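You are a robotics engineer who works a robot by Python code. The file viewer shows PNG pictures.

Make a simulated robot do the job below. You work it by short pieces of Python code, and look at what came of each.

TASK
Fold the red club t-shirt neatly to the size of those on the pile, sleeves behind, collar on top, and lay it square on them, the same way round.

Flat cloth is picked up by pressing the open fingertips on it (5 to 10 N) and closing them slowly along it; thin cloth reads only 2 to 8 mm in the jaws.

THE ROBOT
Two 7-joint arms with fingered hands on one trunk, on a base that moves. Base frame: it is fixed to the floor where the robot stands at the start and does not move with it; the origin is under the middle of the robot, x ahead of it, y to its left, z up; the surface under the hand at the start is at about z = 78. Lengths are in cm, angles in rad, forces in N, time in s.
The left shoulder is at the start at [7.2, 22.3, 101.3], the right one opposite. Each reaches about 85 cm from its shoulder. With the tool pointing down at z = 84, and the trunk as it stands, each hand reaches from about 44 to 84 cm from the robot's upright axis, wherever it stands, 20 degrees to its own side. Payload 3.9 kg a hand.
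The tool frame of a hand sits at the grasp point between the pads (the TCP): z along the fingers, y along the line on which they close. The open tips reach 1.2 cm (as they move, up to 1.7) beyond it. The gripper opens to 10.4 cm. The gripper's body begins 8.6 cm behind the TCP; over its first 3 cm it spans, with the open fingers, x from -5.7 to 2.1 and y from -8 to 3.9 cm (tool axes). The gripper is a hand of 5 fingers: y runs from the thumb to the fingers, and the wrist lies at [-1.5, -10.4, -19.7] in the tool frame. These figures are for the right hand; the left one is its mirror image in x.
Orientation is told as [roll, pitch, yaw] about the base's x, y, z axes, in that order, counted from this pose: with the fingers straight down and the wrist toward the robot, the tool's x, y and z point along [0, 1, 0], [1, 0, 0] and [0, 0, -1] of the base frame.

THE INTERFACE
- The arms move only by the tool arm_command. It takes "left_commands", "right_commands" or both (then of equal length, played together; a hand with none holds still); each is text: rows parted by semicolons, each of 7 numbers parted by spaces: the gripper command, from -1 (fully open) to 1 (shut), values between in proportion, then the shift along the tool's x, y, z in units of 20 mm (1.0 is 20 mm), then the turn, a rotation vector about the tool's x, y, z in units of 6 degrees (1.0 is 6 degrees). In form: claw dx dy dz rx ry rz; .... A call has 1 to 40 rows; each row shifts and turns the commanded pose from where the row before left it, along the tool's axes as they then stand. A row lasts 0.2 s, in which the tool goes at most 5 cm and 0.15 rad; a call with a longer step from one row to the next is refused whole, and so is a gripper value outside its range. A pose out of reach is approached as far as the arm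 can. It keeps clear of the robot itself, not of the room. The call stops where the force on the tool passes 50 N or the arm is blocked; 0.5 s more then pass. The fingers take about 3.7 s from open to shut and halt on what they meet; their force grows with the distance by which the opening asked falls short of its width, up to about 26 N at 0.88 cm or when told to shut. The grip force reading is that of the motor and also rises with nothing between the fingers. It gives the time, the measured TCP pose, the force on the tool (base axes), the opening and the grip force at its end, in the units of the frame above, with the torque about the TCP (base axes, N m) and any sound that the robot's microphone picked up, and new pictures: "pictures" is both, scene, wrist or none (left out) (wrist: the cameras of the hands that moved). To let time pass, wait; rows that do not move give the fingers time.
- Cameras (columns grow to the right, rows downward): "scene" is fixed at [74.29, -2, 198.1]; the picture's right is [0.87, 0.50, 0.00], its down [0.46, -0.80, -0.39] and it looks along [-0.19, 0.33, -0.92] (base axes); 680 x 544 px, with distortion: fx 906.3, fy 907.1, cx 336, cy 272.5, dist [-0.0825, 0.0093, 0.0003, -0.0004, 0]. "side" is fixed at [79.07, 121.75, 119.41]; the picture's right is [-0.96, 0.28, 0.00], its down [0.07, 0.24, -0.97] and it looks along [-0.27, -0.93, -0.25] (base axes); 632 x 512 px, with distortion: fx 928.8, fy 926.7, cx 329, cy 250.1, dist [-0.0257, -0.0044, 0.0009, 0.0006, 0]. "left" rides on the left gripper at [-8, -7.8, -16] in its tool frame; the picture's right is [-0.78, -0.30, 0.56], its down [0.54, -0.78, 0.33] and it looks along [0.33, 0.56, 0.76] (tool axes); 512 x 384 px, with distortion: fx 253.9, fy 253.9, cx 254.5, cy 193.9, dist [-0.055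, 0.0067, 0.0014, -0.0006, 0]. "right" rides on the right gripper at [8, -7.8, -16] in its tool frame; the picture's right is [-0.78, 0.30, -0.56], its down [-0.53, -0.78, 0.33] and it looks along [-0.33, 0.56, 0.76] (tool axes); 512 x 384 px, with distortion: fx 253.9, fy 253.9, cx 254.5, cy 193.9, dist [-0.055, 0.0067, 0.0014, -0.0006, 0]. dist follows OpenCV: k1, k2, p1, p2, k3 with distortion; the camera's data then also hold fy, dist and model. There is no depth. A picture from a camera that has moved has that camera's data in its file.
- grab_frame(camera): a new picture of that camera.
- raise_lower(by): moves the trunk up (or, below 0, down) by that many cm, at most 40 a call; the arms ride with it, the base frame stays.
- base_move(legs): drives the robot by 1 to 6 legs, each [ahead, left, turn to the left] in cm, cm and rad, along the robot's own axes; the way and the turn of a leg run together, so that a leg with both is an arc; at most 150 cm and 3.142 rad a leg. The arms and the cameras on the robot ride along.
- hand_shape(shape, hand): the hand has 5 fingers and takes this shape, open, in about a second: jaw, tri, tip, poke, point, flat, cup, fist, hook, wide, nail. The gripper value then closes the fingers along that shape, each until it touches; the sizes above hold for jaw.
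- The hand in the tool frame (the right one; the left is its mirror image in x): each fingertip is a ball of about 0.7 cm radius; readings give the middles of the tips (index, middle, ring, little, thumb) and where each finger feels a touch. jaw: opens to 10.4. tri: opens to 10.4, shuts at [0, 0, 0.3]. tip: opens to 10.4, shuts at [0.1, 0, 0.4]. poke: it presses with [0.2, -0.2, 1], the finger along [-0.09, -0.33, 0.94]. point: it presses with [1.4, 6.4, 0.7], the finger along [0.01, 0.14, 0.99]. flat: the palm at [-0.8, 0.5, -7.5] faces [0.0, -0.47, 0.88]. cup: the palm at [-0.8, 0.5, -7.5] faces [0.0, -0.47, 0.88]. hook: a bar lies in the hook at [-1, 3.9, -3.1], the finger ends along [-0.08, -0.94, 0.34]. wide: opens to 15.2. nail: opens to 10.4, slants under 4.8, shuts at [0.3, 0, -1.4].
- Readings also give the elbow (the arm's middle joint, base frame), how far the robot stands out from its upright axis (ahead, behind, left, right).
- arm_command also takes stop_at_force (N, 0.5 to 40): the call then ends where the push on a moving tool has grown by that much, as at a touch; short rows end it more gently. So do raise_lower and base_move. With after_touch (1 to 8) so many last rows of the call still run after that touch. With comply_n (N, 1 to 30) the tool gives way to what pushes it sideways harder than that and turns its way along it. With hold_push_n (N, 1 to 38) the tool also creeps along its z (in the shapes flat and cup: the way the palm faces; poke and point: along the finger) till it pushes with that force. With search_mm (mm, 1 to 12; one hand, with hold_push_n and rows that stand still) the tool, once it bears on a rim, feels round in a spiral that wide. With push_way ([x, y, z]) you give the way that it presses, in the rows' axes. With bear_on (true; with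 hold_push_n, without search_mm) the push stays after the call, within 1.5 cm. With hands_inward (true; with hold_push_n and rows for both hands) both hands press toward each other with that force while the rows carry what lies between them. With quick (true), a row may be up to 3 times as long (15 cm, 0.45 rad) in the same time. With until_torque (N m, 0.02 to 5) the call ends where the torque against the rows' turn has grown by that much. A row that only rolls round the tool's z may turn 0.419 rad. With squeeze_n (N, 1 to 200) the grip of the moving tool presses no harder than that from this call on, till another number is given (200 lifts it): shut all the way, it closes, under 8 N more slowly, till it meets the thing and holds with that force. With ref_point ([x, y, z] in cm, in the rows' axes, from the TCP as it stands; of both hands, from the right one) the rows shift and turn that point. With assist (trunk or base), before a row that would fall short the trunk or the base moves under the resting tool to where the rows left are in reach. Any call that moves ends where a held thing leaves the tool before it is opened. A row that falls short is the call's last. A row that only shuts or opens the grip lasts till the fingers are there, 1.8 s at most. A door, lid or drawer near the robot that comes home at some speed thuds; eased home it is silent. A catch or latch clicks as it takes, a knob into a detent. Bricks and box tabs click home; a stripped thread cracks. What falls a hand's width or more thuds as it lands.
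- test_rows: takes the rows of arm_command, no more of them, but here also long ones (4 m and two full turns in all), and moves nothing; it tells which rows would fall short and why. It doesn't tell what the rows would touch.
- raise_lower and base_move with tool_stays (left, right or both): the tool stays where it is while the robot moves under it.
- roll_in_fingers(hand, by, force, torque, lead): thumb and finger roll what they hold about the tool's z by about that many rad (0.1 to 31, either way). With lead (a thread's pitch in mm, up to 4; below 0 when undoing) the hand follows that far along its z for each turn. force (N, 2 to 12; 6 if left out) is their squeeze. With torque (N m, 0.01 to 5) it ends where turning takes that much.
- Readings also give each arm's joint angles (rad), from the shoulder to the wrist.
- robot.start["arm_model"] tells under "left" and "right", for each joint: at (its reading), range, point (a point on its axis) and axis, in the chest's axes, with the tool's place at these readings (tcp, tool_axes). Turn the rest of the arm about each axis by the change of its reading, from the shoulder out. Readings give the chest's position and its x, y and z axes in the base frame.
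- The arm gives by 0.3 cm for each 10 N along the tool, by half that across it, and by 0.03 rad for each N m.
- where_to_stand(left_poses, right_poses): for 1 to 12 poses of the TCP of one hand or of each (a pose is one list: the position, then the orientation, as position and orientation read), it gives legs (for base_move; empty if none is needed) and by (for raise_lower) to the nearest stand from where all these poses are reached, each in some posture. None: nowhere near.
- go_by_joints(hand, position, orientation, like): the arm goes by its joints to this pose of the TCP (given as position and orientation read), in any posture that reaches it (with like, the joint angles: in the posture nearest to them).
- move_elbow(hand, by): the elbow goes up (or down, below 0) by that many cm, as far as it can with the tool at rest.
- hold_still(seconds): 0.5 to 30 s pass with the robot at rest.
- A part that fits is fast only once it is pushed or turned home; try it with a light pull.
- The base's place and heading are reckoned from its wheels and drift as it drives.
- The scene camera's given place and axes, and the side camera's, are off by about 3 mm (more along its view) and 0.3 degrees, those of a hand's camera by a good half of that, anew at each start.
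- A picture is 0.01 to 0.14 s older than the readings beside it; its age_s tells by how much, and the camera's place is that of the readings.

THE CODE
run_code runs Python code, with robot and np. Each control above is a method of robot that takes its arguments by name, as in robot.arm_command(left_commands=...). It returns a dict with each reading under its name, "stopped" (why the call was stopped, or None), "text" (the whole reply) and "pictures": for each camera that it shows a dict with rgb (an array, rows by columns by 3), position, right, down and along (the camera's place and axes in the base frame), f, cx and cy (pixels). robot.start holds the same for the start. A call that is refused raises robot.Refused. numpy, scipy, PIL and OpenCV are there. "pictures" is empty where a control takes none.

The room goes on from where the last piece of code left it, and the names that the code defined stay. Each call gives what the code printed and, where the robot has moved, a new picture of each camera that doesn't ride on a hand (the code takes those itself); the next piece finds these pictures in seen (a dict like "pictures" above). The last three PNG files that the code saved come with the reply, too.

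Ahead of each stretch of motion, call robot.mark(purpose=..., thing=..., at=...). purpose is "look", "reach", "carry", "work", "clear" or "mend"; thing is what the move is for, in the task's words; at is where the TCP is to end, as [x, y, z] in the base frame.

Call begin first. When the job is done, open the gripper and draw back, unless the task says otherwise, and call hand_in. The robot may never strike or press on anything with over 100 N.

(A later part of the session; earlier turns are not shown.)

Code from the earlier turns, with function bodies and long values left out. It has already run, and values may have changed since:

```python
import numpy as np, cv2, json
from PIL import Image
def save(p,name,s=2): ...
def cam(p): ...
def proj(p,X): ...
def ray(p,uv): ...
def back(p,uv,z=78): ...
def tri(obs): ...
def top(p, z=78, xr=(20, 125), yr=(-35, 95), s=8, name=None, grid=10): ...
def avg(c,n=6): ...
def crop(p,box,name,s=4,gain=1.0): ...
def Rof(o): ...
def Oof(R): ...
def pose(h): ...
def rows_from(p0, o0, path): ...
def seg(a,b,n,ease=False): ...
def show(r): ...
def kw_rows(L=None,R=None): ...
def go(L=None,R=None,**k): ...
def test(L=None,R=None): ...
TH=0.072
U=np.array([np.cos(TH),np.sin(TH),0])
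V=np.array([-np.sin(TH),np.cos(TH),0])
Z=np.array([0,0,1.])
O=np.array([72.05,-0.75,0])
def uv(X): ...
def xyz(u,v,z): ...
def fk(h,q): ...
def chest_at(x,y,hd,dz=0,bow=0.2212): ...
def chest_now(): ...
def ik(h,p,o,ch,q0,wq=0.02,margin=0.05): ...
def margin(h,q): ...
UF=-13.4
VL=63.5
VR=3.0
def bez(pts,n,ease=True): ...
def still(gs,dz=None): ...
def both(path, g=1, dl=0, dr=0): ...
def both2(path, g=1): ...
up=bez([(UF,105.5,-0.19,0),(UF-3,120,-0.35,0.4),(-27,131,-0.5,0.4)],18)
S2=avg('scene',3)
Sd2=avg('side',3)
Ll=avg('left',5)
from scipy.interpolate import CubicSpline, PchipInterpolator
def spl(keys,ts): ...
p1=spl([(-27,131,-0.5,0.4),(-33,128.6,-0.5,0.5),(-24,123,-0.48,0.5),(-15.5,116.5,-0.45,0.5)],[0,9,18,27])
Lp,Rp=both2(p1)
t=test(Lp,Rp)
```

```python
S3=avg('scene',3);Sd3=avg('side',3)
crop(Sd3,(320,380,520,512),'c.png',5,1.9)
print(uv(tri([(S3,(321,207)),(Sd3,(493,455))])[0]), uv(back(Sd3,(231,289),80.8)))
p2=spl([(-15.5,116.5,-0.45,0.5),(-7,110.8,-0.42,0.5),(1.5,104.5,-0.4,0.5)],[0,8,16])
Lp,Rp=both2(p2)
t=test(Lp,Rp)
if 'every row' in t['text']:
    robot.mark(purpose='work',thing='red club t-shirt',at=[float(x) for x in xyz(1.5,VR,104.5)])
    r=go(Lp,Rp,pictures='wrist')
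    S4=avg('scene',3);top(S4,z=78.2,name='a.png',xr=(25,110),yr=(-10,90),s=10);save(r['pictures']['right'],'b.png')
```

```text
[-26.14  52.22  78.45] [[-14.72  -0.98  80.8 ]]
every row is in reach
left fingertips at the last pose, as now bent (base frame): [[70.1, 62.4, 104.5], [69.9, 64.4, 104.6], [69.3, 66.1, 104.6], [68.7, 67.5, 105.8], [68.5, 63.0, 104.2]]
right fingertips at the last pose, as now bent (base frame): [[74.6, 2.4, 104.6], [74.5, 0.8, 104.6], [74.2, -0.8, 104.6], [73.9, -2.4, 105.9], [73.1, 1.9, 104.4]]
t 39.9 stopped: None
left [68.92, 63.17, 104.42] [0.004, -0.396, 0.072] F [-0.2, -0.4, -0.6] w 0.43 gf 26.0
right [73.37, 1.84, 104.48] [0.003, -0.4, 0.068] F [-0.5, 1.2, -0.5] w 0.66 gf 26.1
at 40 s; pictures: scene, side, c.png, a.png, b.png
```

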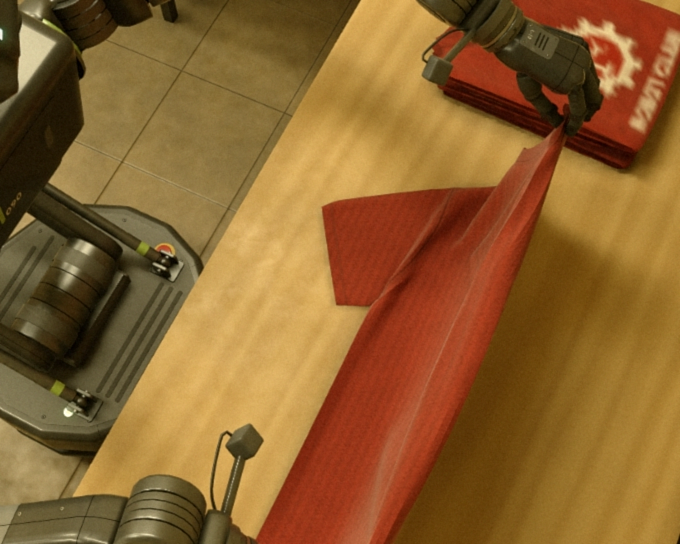

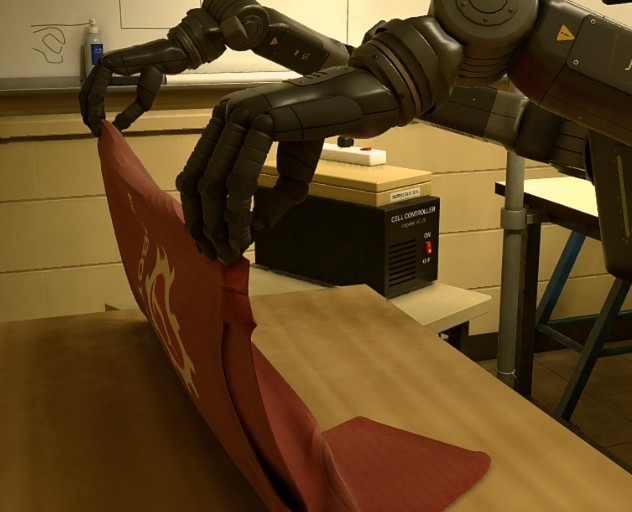

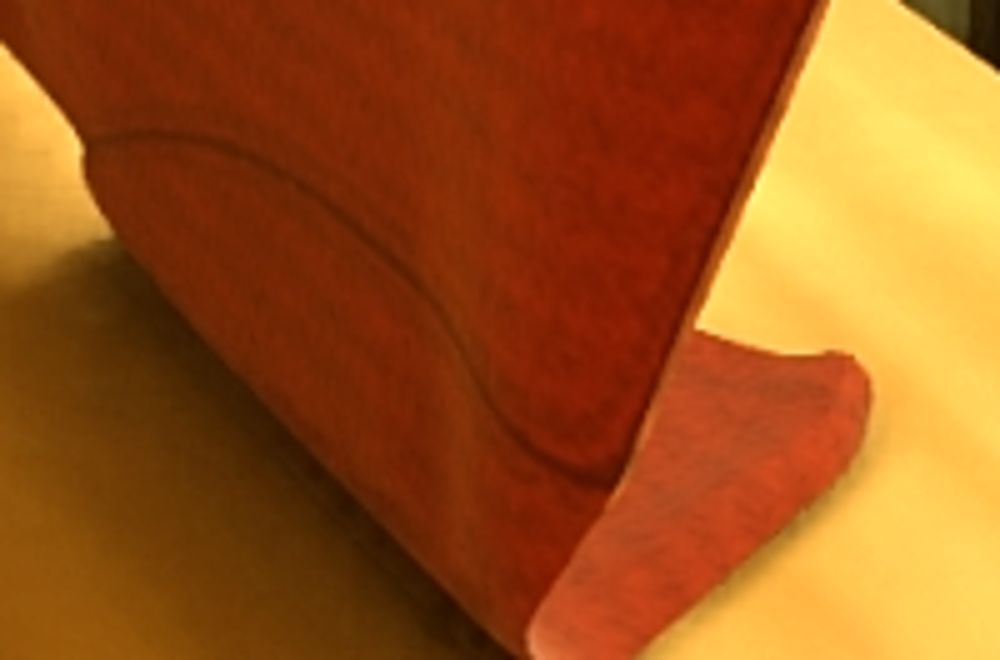

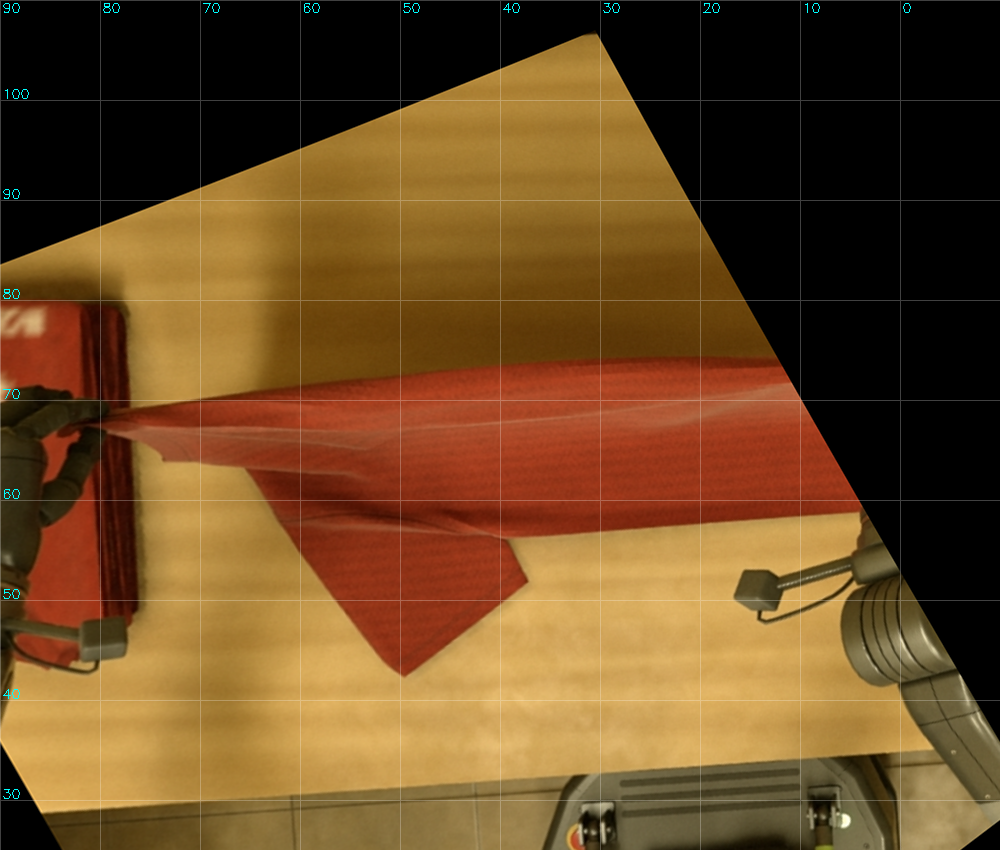

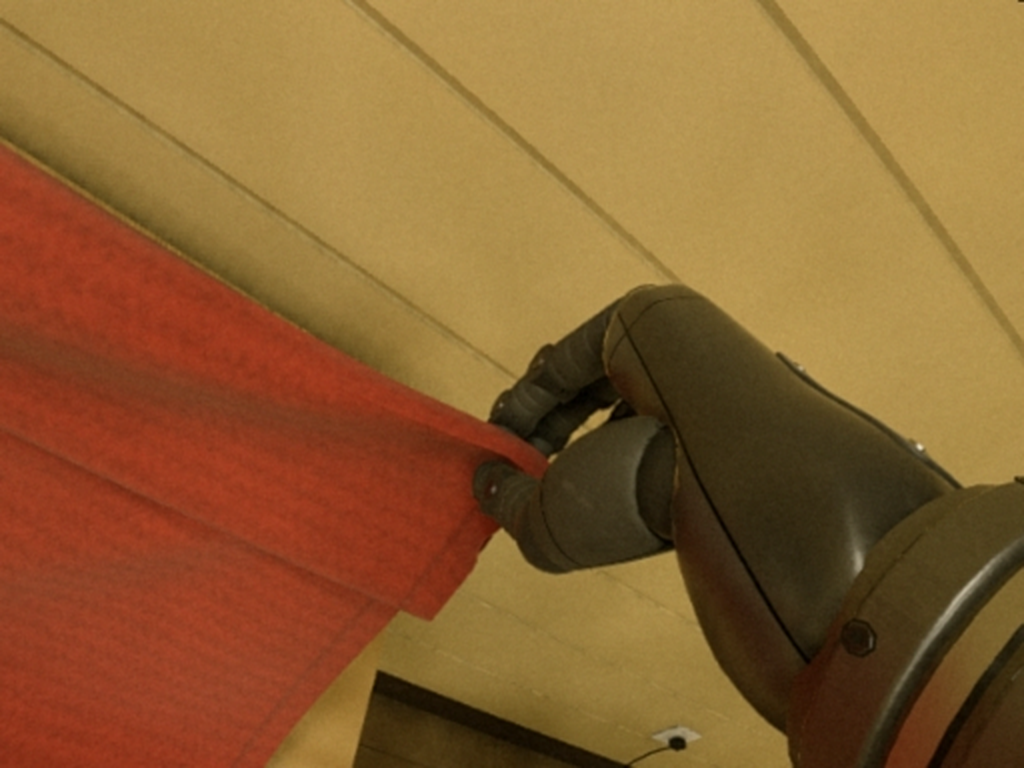

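```python
p3=spl([(1.5,104.5,-0.4,0.5),(-2,101,-0.4,0.5),(-9.5,96.3,-0.4,0.5),(-14,91.5,-0.4,0.5)],[0,6,13,20])
print(np.round(p3,1)[:,:2].tolist())
Lp,Rp=both2(p3)
robot.mark(purpose='work',thing='red club t-shirt',at=[float(x) for x in xyz(-14,VR,91.5)])
r=go(Lp,Rp,pictures='wrist')
S5=avg('scene',3);top(S5,z=78.2,name='c.png',xr=(25,110),yr=(-10,90),s=10);save(r['pictures']['right'],'b.png');save(r['pictures']['left'],'a.png')
```

```text
[[1.4, 104.3], [1.0, 103.9], [0.5, 103.3], [-0.2, 102.6], [-1.1, 101.8], [-2.0, 101.0], [-3.0, 100.3], [-4.1, 99.6], [-5.1, 99.0], [-6.2, 98.4], [-7.3, 97.8], [-8.4, 97.1], [-9.5, 96.3], [-10.5, 95.4], [-11.5, 94.5], [-12.3, 93.6], [-13.0, 92.8], [-13.5, 92.1], [-13.9, 91.7], [-14.0, 91.5]]
t 44.5 stopped: None
left [53.4, 62.11, 91.55] [0.002, -0.396, 0.072] F [-0.5, -0.3, 0.0] w 0.43 gf 25.9
right [57.76, 0.67, 91.53] [0.0, -0.396, 0.073] F [0.0, 1.0, -0.3] w 0.66 gf 26.3
at 45 s; pictures: scene, side, c.png, b.png, a.png
```

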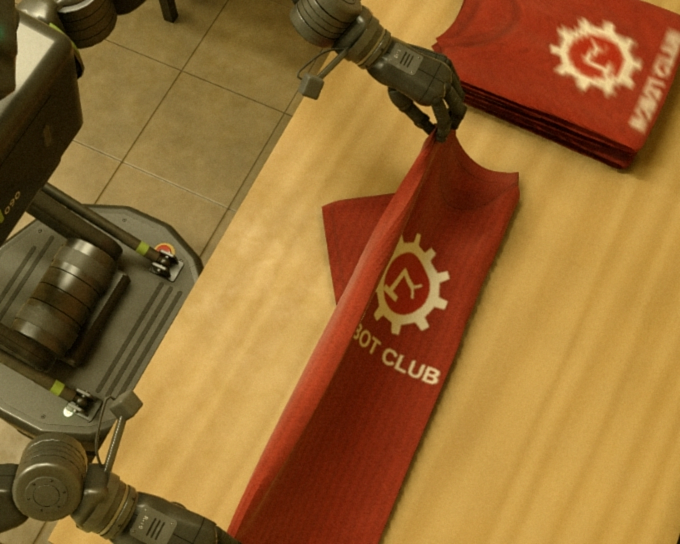

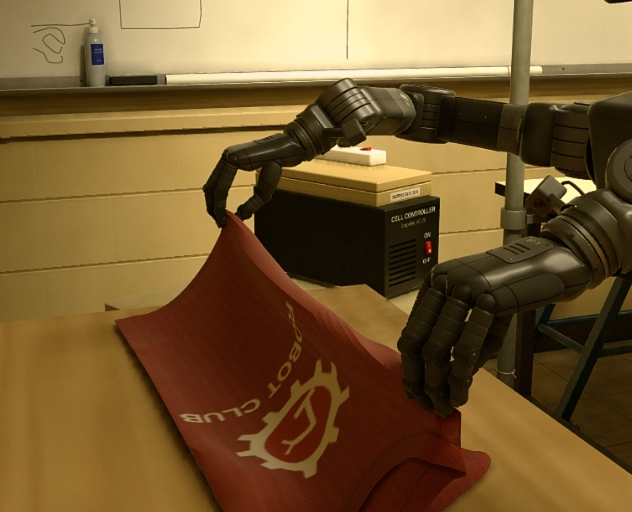

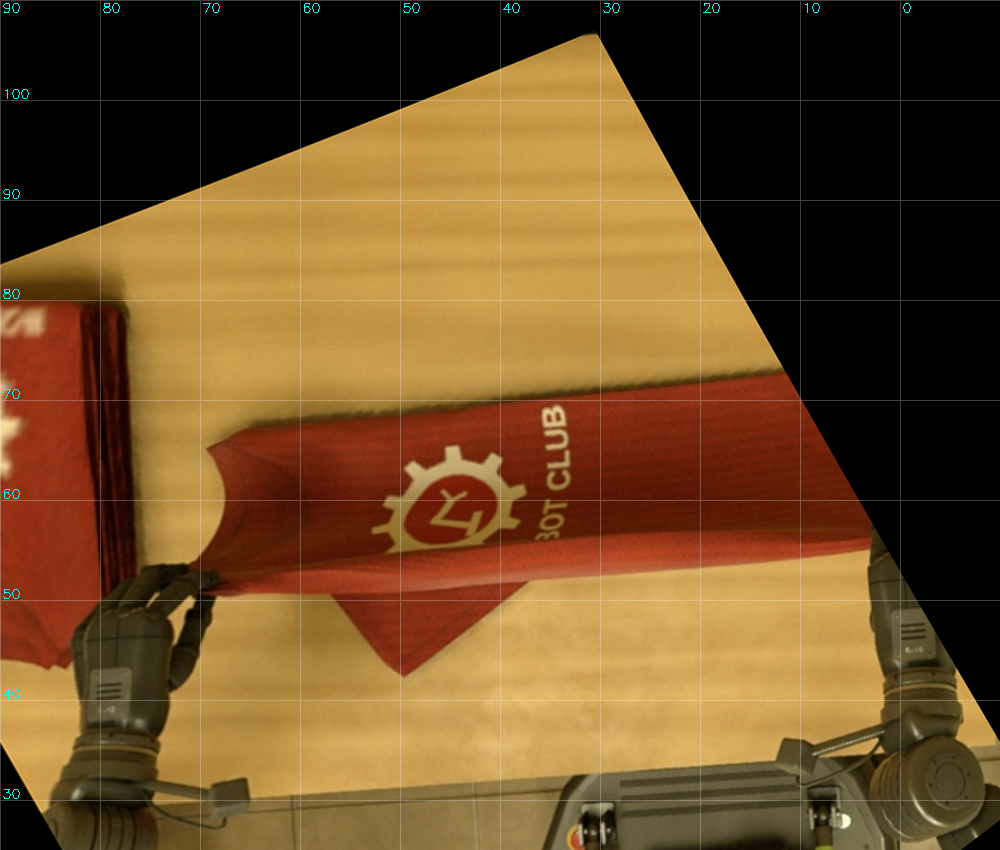

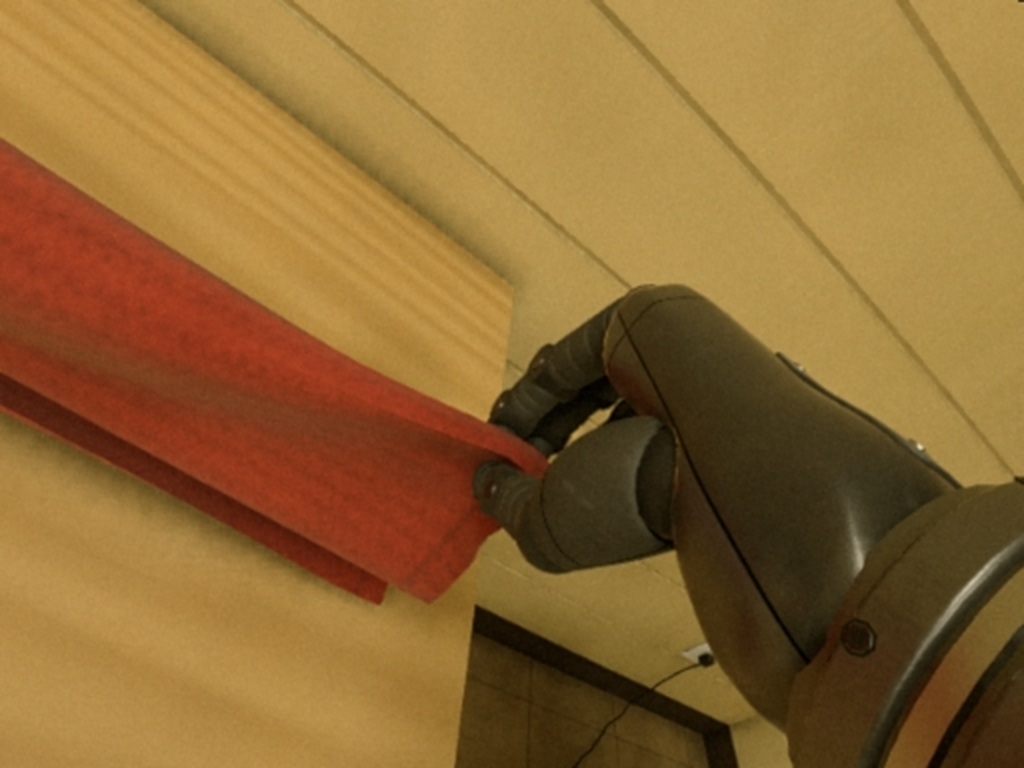

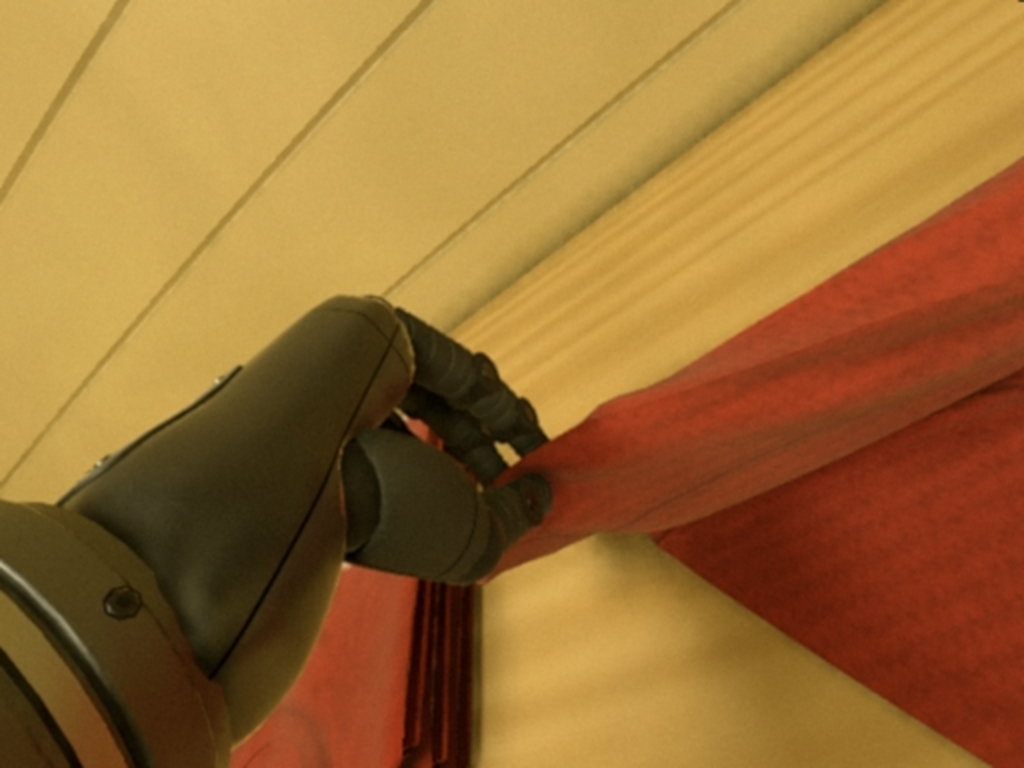

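```python
p4=spl([(-14,91.5,-0.4,0.5),(-19.3,86.7,-0.4,0.4),(-24.3,81.8,-0.4,0.2)],[0,7,14])
Lp,Rp=both2(p4)
robot.mark(purpose='work',thing='red club t-shirt',at=[float(x) for x in xyz(-24.3,VR,81.8)])
r=go(Lp,Rp,pictures='wrist')
def topuv(p,z=78.5,ur=(-42,15),vr=(-8,85),s=12,name=None,grid=5,gain=1.0):
    us=np.arange(ur[1],ur[0],-1/s);vs=np.arange(vr[1],vr[0],-1/s)
    Vv,Uu=np.meshgrid(vs,us)
    X=O+Uu.reshape(-1,1)*U+Vv.reshape(-1,1)*V+z*Z
    q=proj(p,X).astype(np.float32)
    im=cv2.remap(p['rgb'],q[:,0].reshape(Uu.shape),q[:,1].reshape(Uu.shape),cv2.INTER_CUBIC)
    im=np.clip(im*gain,0,255).astype(np.uint8);ov=im.copy()
    gu=range(int(np.ceil(ur[0]/grid))*grid,int(ur[1])+1,grid);gv=range(int(np.ceil(vr[0]/grid))*grid,int(vr[1])+1,grid)
    for x in gu: y=int(round((ur[1]-x)*s));cv2.line(ov,(0,y),(im.shape[1],y),(255,255,255),1)
    for x in gv: y=int(round((vr[1]-x)*s));cv2.line(ov,(y,0),(y,im.shape[0]),(255,255,255),1)
    im=cv2.addWeighted(im,0.8,ov,0.2,0)
    for x in gu: cv2.putText(im,str(x),(2,int((ur[1]-x)*s)-2),0,0.45,(0,255,255),1)
    for x in gv: cv2.putText(im,str(x),(int((vr[1]-x)*s)+2,12),0,0.45,(0,255,255),1)
    if name:Image.fromarray(im).save(name)
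    return im
S6=avg('scene',3);topuv(S6,z=79,name='c.png',gain=1.2);save(r['pictures']['right'],'b.png');save(r['pictures']['left'],'a.png')
```

```text
t 47.8 stopped: None
left [43.24, 60.98, 81.78] [-0.007, -0.4, 0.075] F [0.1, 0.0, -0.3] w 0.43 gf 25.3
right [47.6, 0.2, 81.79] [0.0, -0.396, 0.073] F [0.3, 0.3, 0.1] w 0.66 gf 26.1
at 48 s; pictures: scene, side, c.png, b.png, a.png
```

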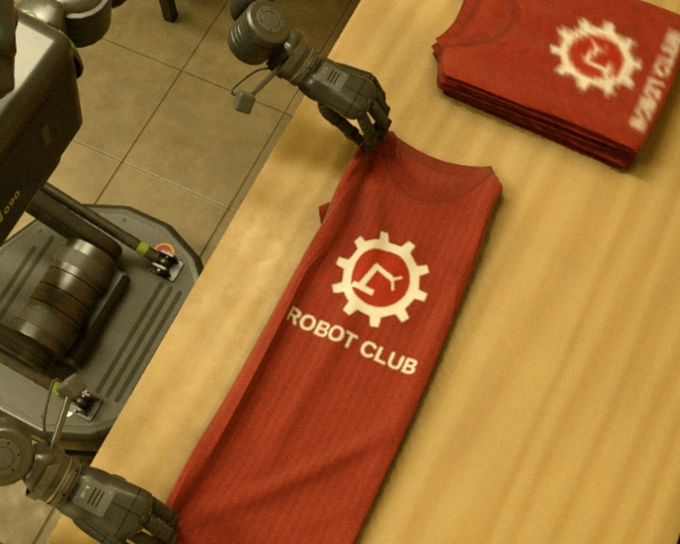

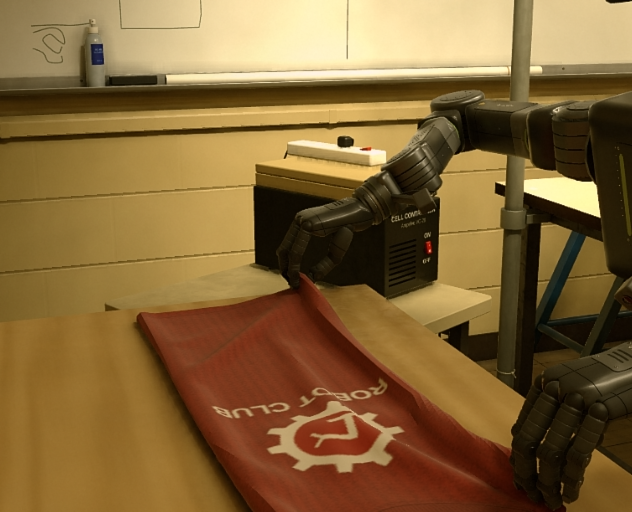

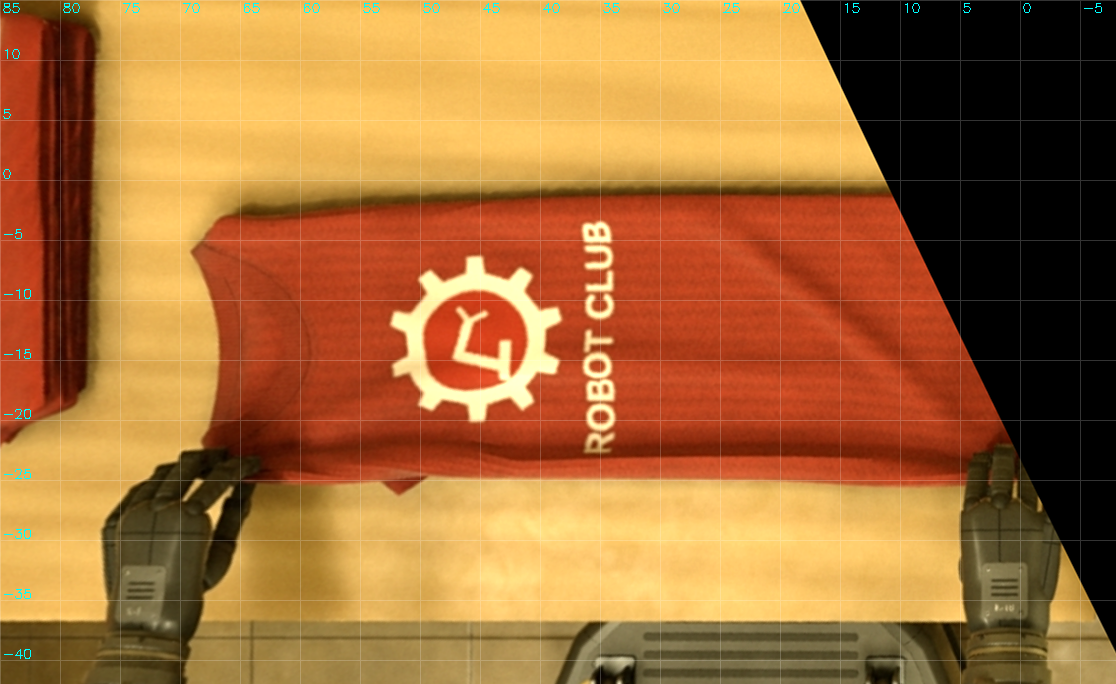

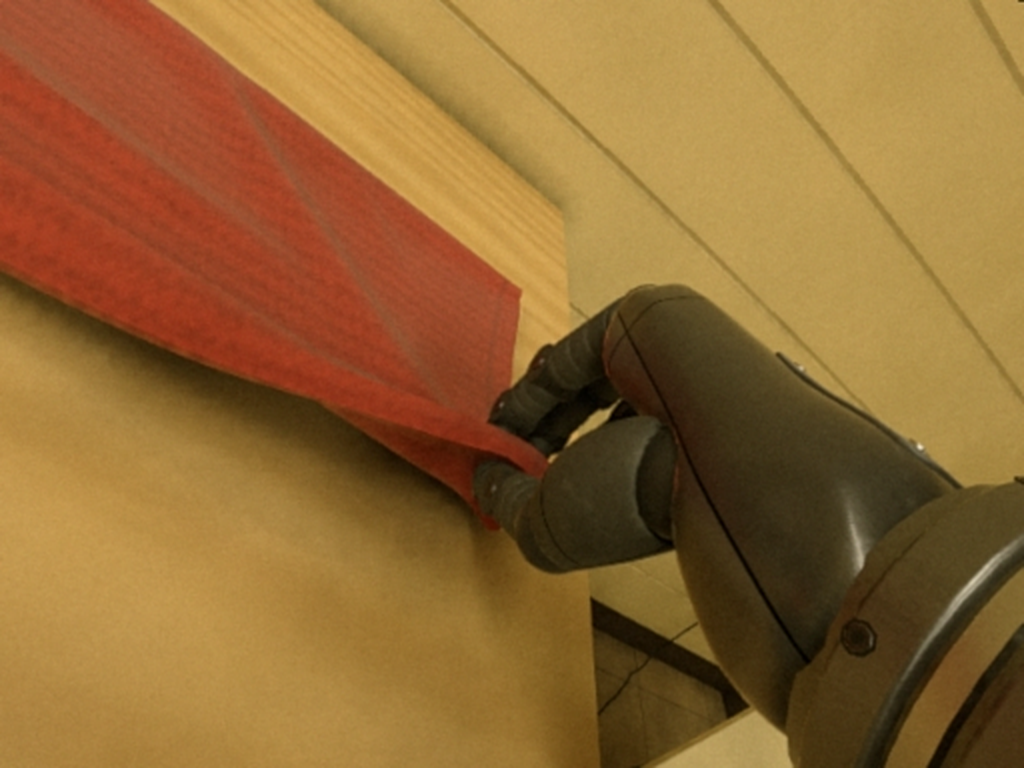

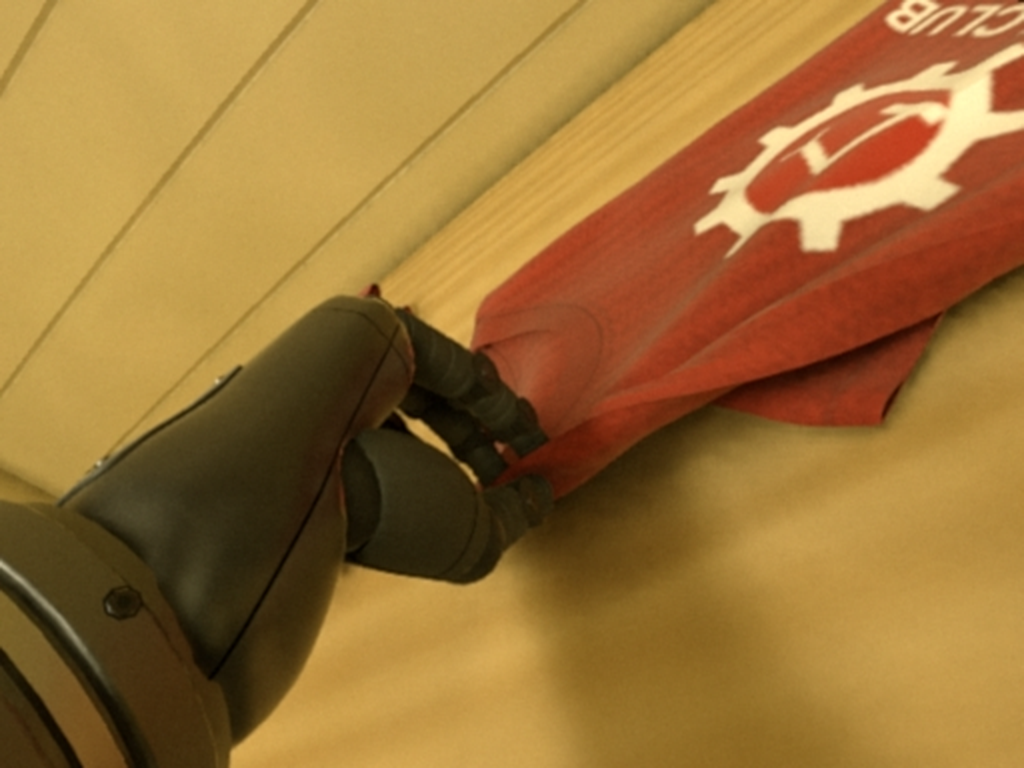

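```python
n=10
Lp=seg((xyz(-24.3,VL+0.2,81.8),[0,-0.4,TH],1),(xyz(-28.3,VL+0.2,80.8),[0,-0.4,TH],1),n,True)
Rp=seg((xyz(-24.3,VR-0.2,81.8),[0,-0.4,TH],1),(xyz(-27.1,VR-0.2,80.8),[0,-0.4,TH],1),n,True)
robot.mark(purpose='work',thing='red club t-shirt',at=[float(x) for x in Rp[-1][0]])
r=go(Lp,Rp,pictures='wrist')
S7=avg('scene',3);topuv(S7,z=79,name='c.png',gain=1.2);save(r['pictures']['right'],'b.png');save(r['pictures']['left'],'a.png')
```

```text
t 49.5 stopped: None
left [41.33, 60.95, 81.26] [0.005, -0.403, 0.07] F [-0.1, 0.2, -0.1] w 0.43 gf 25.8
right [45.8, 0.19, 81.23] [-0.004, -0.407, 0.075] F [0.1, 0.7, -0.1] w 0.66 gf 25.6
at 50 s; pictures: scene, side, c.png, b.png, a.png
```

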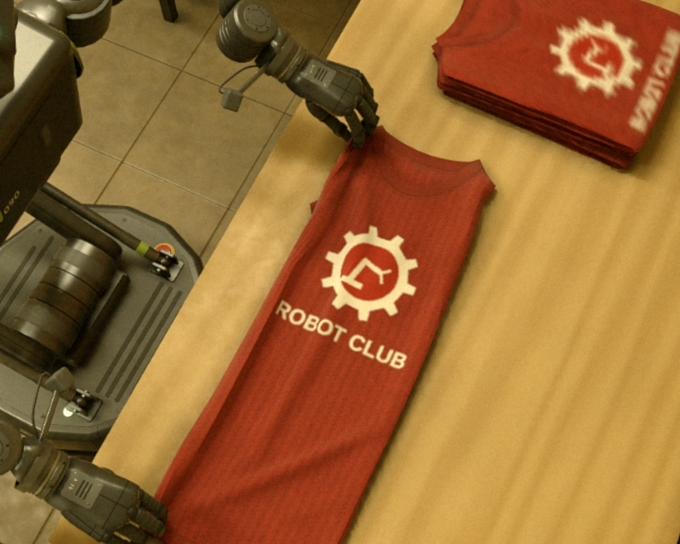

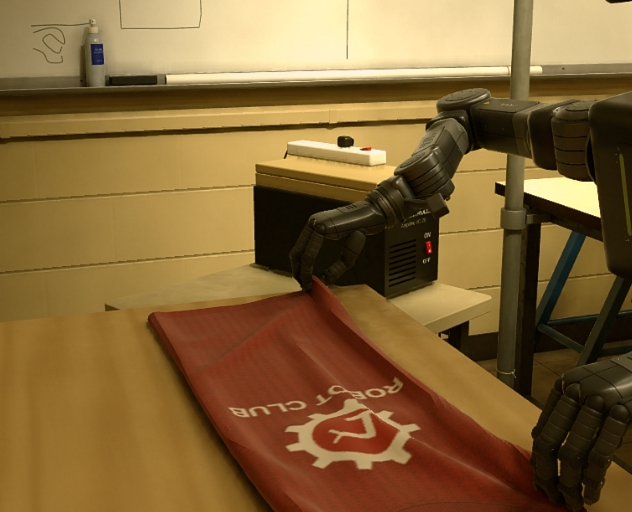

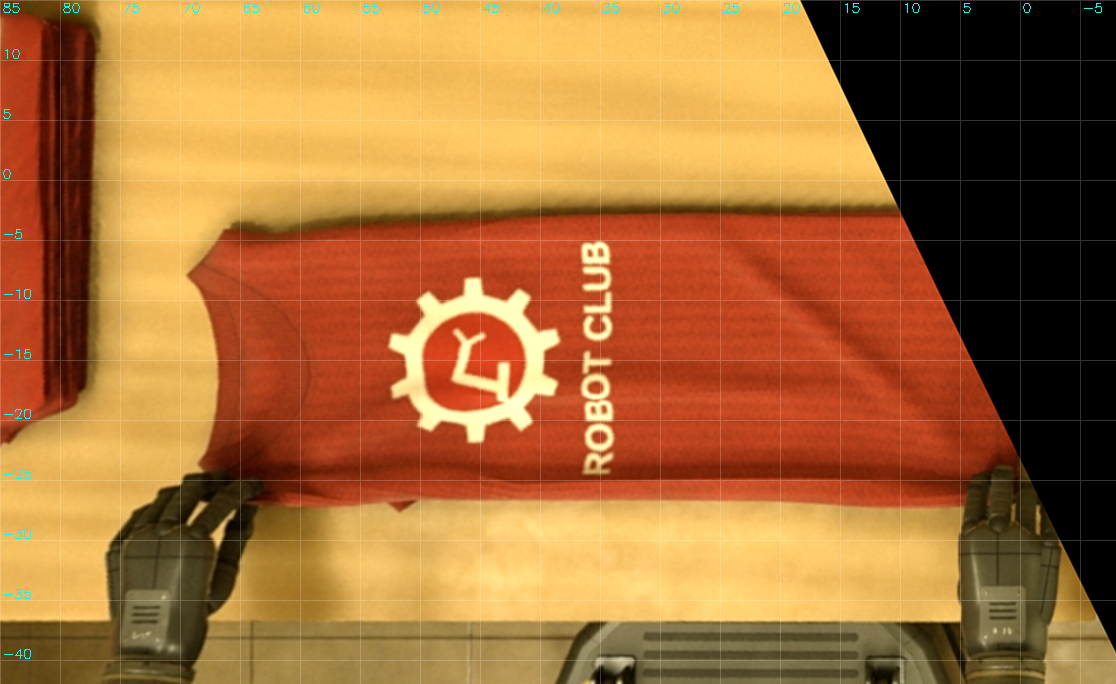

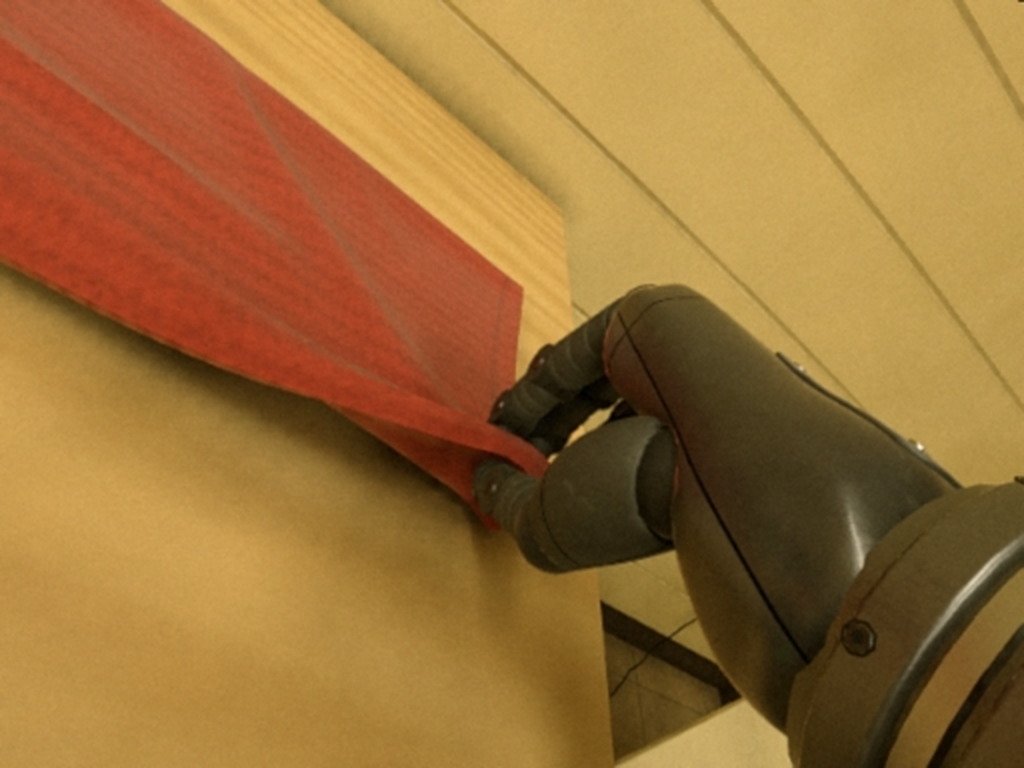

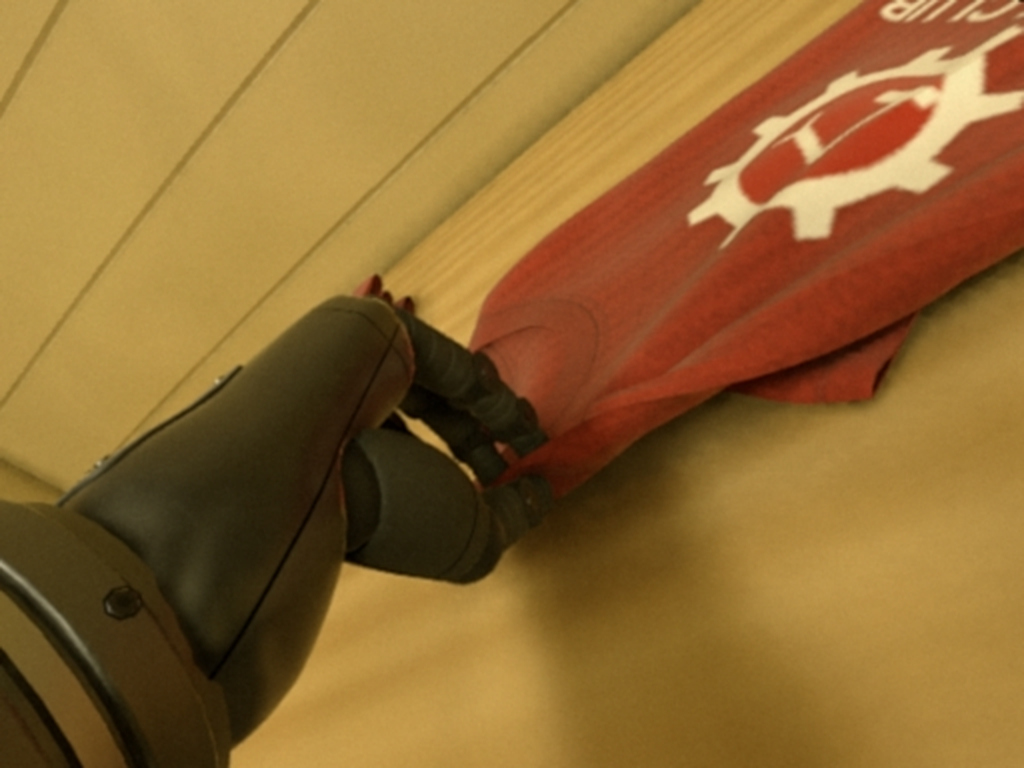

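```python
print(r['text'])
Sd7=avg('side',4);crop(Sd7,(130,260,632,512),'a.png',3,1.8)
crop(S7,(140,100,520,544),'b.png',3,1.4)
```

```text
clock: 49.5
left_position: [41.33, 60.95, 81.26]
left_orientation: [0.005, -0.403, 0.07]
left_ft_force: [-0.1, 0.2, -0.1]
left_wrist_torque: [-0.05, -0.05, -0.07]
left_width: 0.43
left_gripper_force: 25.8
left_shape: jaw
left_fingertips: [[-0.91, 1.09, 0.37], [1.14, 1.05, 0.35], [2.77, 0.52, 0.06], [4.31, 0.74, -1.18], [-0.19, -0.49, 0.16]]
left_joint angles: [1.482, 1.564, -1.545, 2.51, 0.291, -0.976, 1.4]
left_elbow: [3.9, 83.2, 100.8]
left hand out of reach, approached as far as the arm can: row 6 (row 6: joint 4 at its end (1 is at the shoulder); short by 0.7 cm and 0.0 rad)
right_position: [45.8, 0.19, 81.23]
right_orientation: [-0.004, -0.407, 0.075]
right_ft_force: [0.1, 0.7, -0.1]
right_wrist_torque: [-0.04, -0.03, -0.02]
right_width: 0.66
right_gripper_force: 25.6
right_shape: jaw
right_fingertips: [[0.52, 1.28, 0.37], [-1.04, 1.07, 0.23], [-2.71, 0.73, 0.11], [-4.17, 0.85, -1.17], [0.11, -0.21, 0.01]]
right_joint angles: [1.574, 1.566, -1.637, 2.489, -2.848, 0.937, -1.754]
right_elbow: [11.0, -26.6, 100.8]
left joints allow a turn about the tool's z of: [0.524, 0.0]
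right joints allow a turn about the tool's z of: [0.0, -0.524]
trunk travel left (down, up): [-14.2, 24.9]
robot x, y, heading: [-1.81, 27.77, 0.067]
stands out: [50.0, 44.0, 62.0, 62.0]
chest position: [1.45, 27.9, 102.2]
chest axes: [[0.9739, 0.0636, -0.2178], [-0.0652, 0.9979, 0.0], [0.2174, 0.0142, 0.976]]
at 50 s; pictures: a.png, b.png
```

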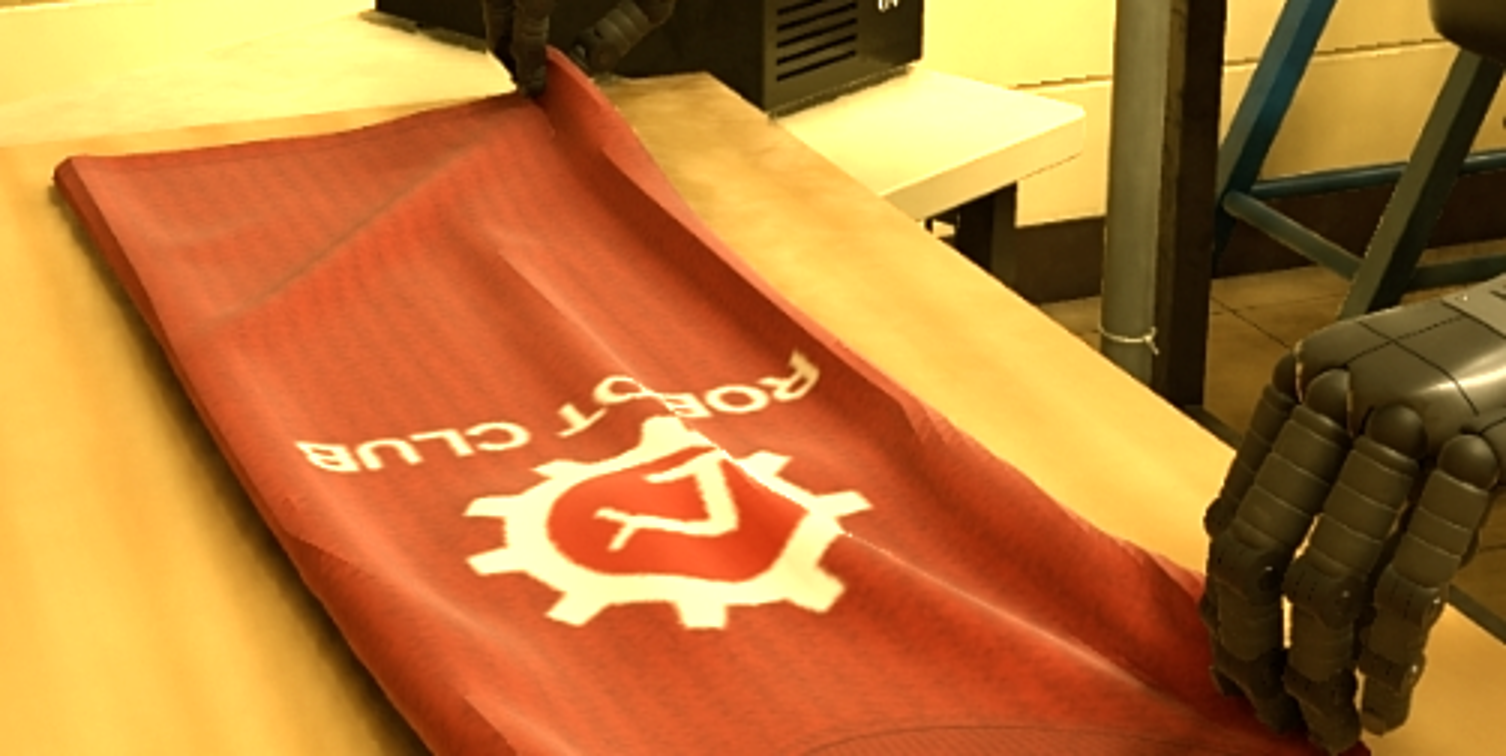

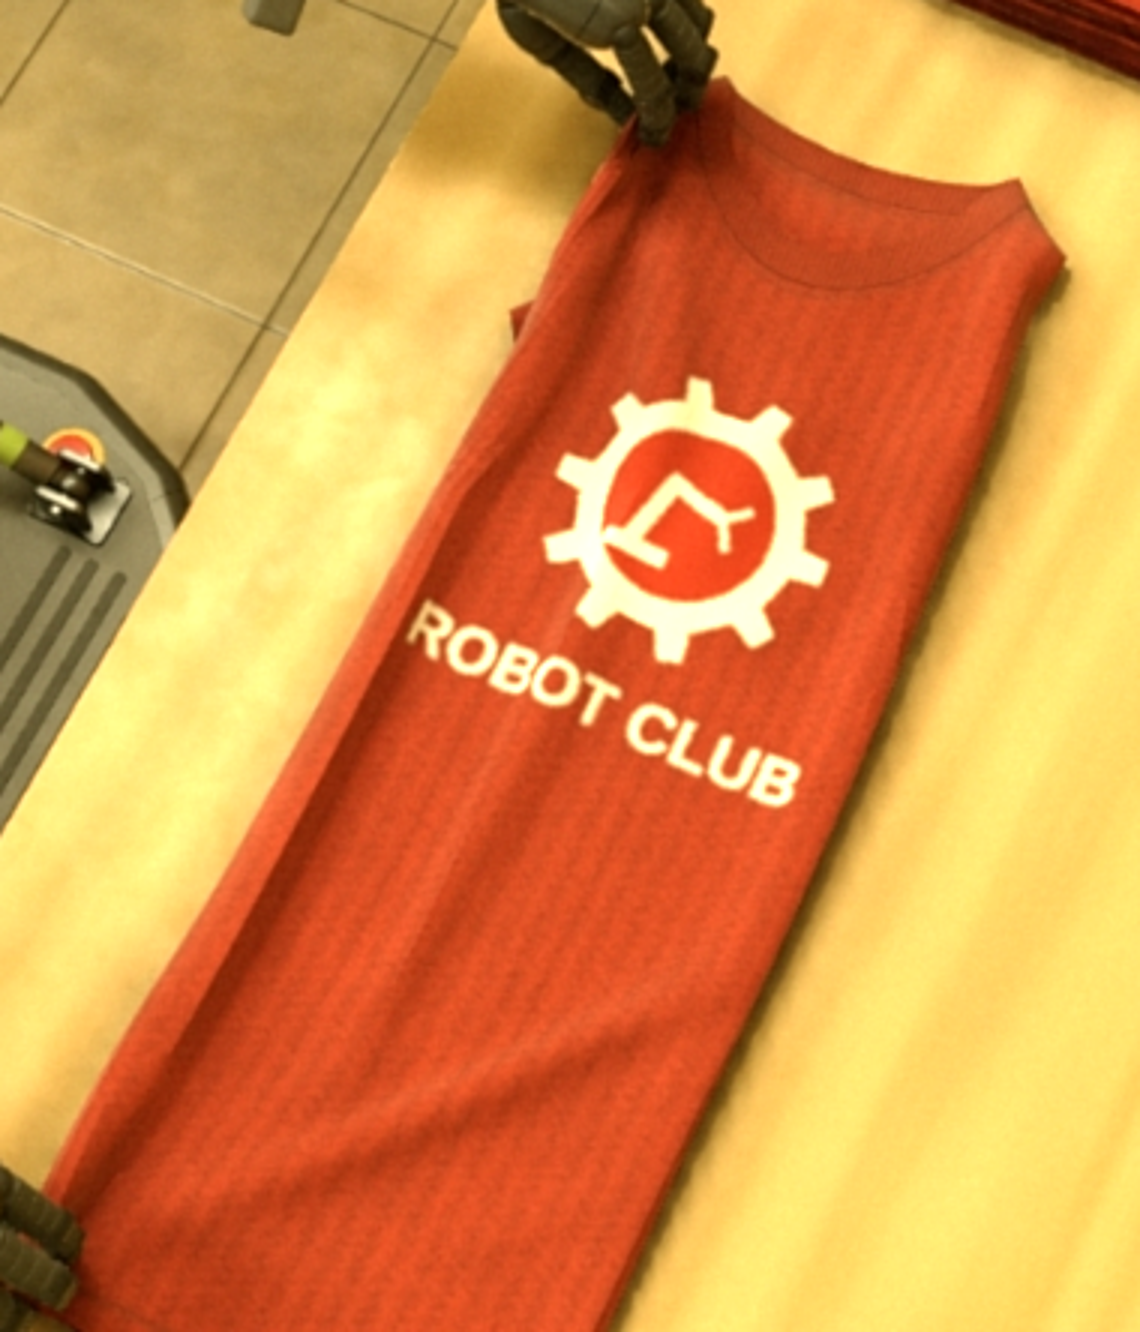

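```python
robot.mark(purpose='work',thing='red club t-shirt',at=[float(x) for x in xyz(-27.5,VR,80.3)])
r=robot.raise_lower(by=12,tool_stays='both');show(r)
for k in ['left_joint angles','right_joint angles','chest position','chest axes','trunk travel left (down, up)','stands out']:print(k,r[k])
for pit in [-0.5,-0.6,-0.7]:
    print(pit);test([(xyz(-27.8,VL+0.2,80.3),[0,pit,TH],1),(xyz(-30,VL+0.2,84),[0,pit+0.1,TH],1)],[(xyz(-27.5,VR-0.2,80.3),[0,pit,TH],1),(xyz(-30,VR-0.2,84),[0,pit+0.1,TH],1)])
```

```text
t 50.4 stopped: None
left [41.35, 60.95, 81.27] [0.005, -0.403, 0.07] F [-0.1, 0.0, -0.2] w 0.43 gf 25.4
right [45.79, 0.17, 81.21] [-0.004, -0.407, 0.075] F [0.3, 0.6, 0.0] w 0.66 gf 26.5
left_joint angles [1.482, 1.562, -1.545, 2.51, 0.293, -0.976, 1.4]
right_joint angles [1.574, 1.566, -1.637, 2.489, -2.848, 0.937, -1.754]
chest position [1.44, 27.9, 102.2]
chest axes [[0.9739, 0.0636, -0.2178], [-0.0652, 0.9979, 0.0], [0.2173, 0.0142, 0.976]]
trunk travel left (down, up) [-14.5, 24.6]
stands out [50.0, 44.0, 62.0, 62.0]
-0.5
left hand would fall short: row 1, 2 (row 1: joint 4 at its end (1 is at the shoulder); short by 1.6 cm and 0.087 rad; the last pose is in reach with the trunk moved by 10.0 cm; with assist the robot looks for a place from which the rows are in reach)
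right hand would fall short: row 1, 2 (row 1: joint 4, 5 at its end (1 is at the shoulder); short by 1.6 cm and 0.087 rad; the last pose is in reach with the trunk moved by 5.0 cm; with assist the robot looks for a place from which the rows are in reach)
left fingertips at the last pose, as now bent (base frame): [[38.8, 59.9, 84.0], [38.6, 61.9, 84.1], [37.9, 63.5, 84.1], [37.4, 65.0, 85.3], [37.1, 60.4, 83.7]]
right fingertips at the last pose, as now bent (base frame): [[43.3, 0.5, 84.1], [43.2, -1.1, 84.1], [42.8, -2.8, 84.1], [42.5, -4.3, 85.4], [41.8, 0.0, 83.9]]
-0.6
left hand would fall short: row 1, 2 (row 1: joint 4 at its end (1 is at the shoulder); short by 1.7 cm and 0.175 rad; the last pose is in reach with the trunk moved by 10.0 cm; with assist the robot looks for a place from which the rows are in reach)
right hand would fall short: row 1, 2 (row 1: joint 4 at its end (1 is at the shoulder); short by 0.9 cm and 0.105 rad; the last pose is in reach with the trunk moved by 5.0 cm; with assist the robot looks for a place from which the rows are in reach)
left fingertips at the last pose, as now bent (base frame): [[38.8, 59.9, 84.2], [38.6, 61.9, 84.2], [37.9, 63.5, 84.2], [37.3, 65.0, 85.4], [37.2, 60.5, 83.6]]
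right fingertips at the last pose, as now bent (base frame): [[43.3, 0.5, 84.2], [43.2, -1.1, 84.2], [42.8, -2.8, 84.2], [42.4, -4.3, 85.4], [41.8, 0.0, 83.8]]
-0.7
left hand would fall short: row 1, 2 (row 1: joint 4 at its end (1 is at the shoulder); short by 1.8 cm and 0.279 rad; the last pose is in reach with the trunk moved by 10.0 cm; with assist the robot looks for a place from which the rows are in reach)
right hand would fall short: row 1, 2 (row 1: joint 4, 5 at its end (1 is at the shoulder); short by 0.9 cm and 0.122 rad; the last pose is in reach with the trunk moved by 5.0 cm; with assist the robot looks for a place from which the rows are in reach)
left fingertips at the last pose, as now bent (base frame): [[38.7, 59.9, 84.3], [38.5, 61.9, 84.3], [37.9, 63.5, 84.2], [37.1, 65.0, 85.4], [37.2, 60.5, 83.6]]
right fingertips at the last pose, as now bent (base frame): [[43.2, 0.5, 84.3], [43.1, -1.1, 84.3], [42.8, -2.8, 84.2], [42.2, -4.3, 85.4], [41.8, 0.0, 83.8]]
at 50 s; pictures: scene, side
```

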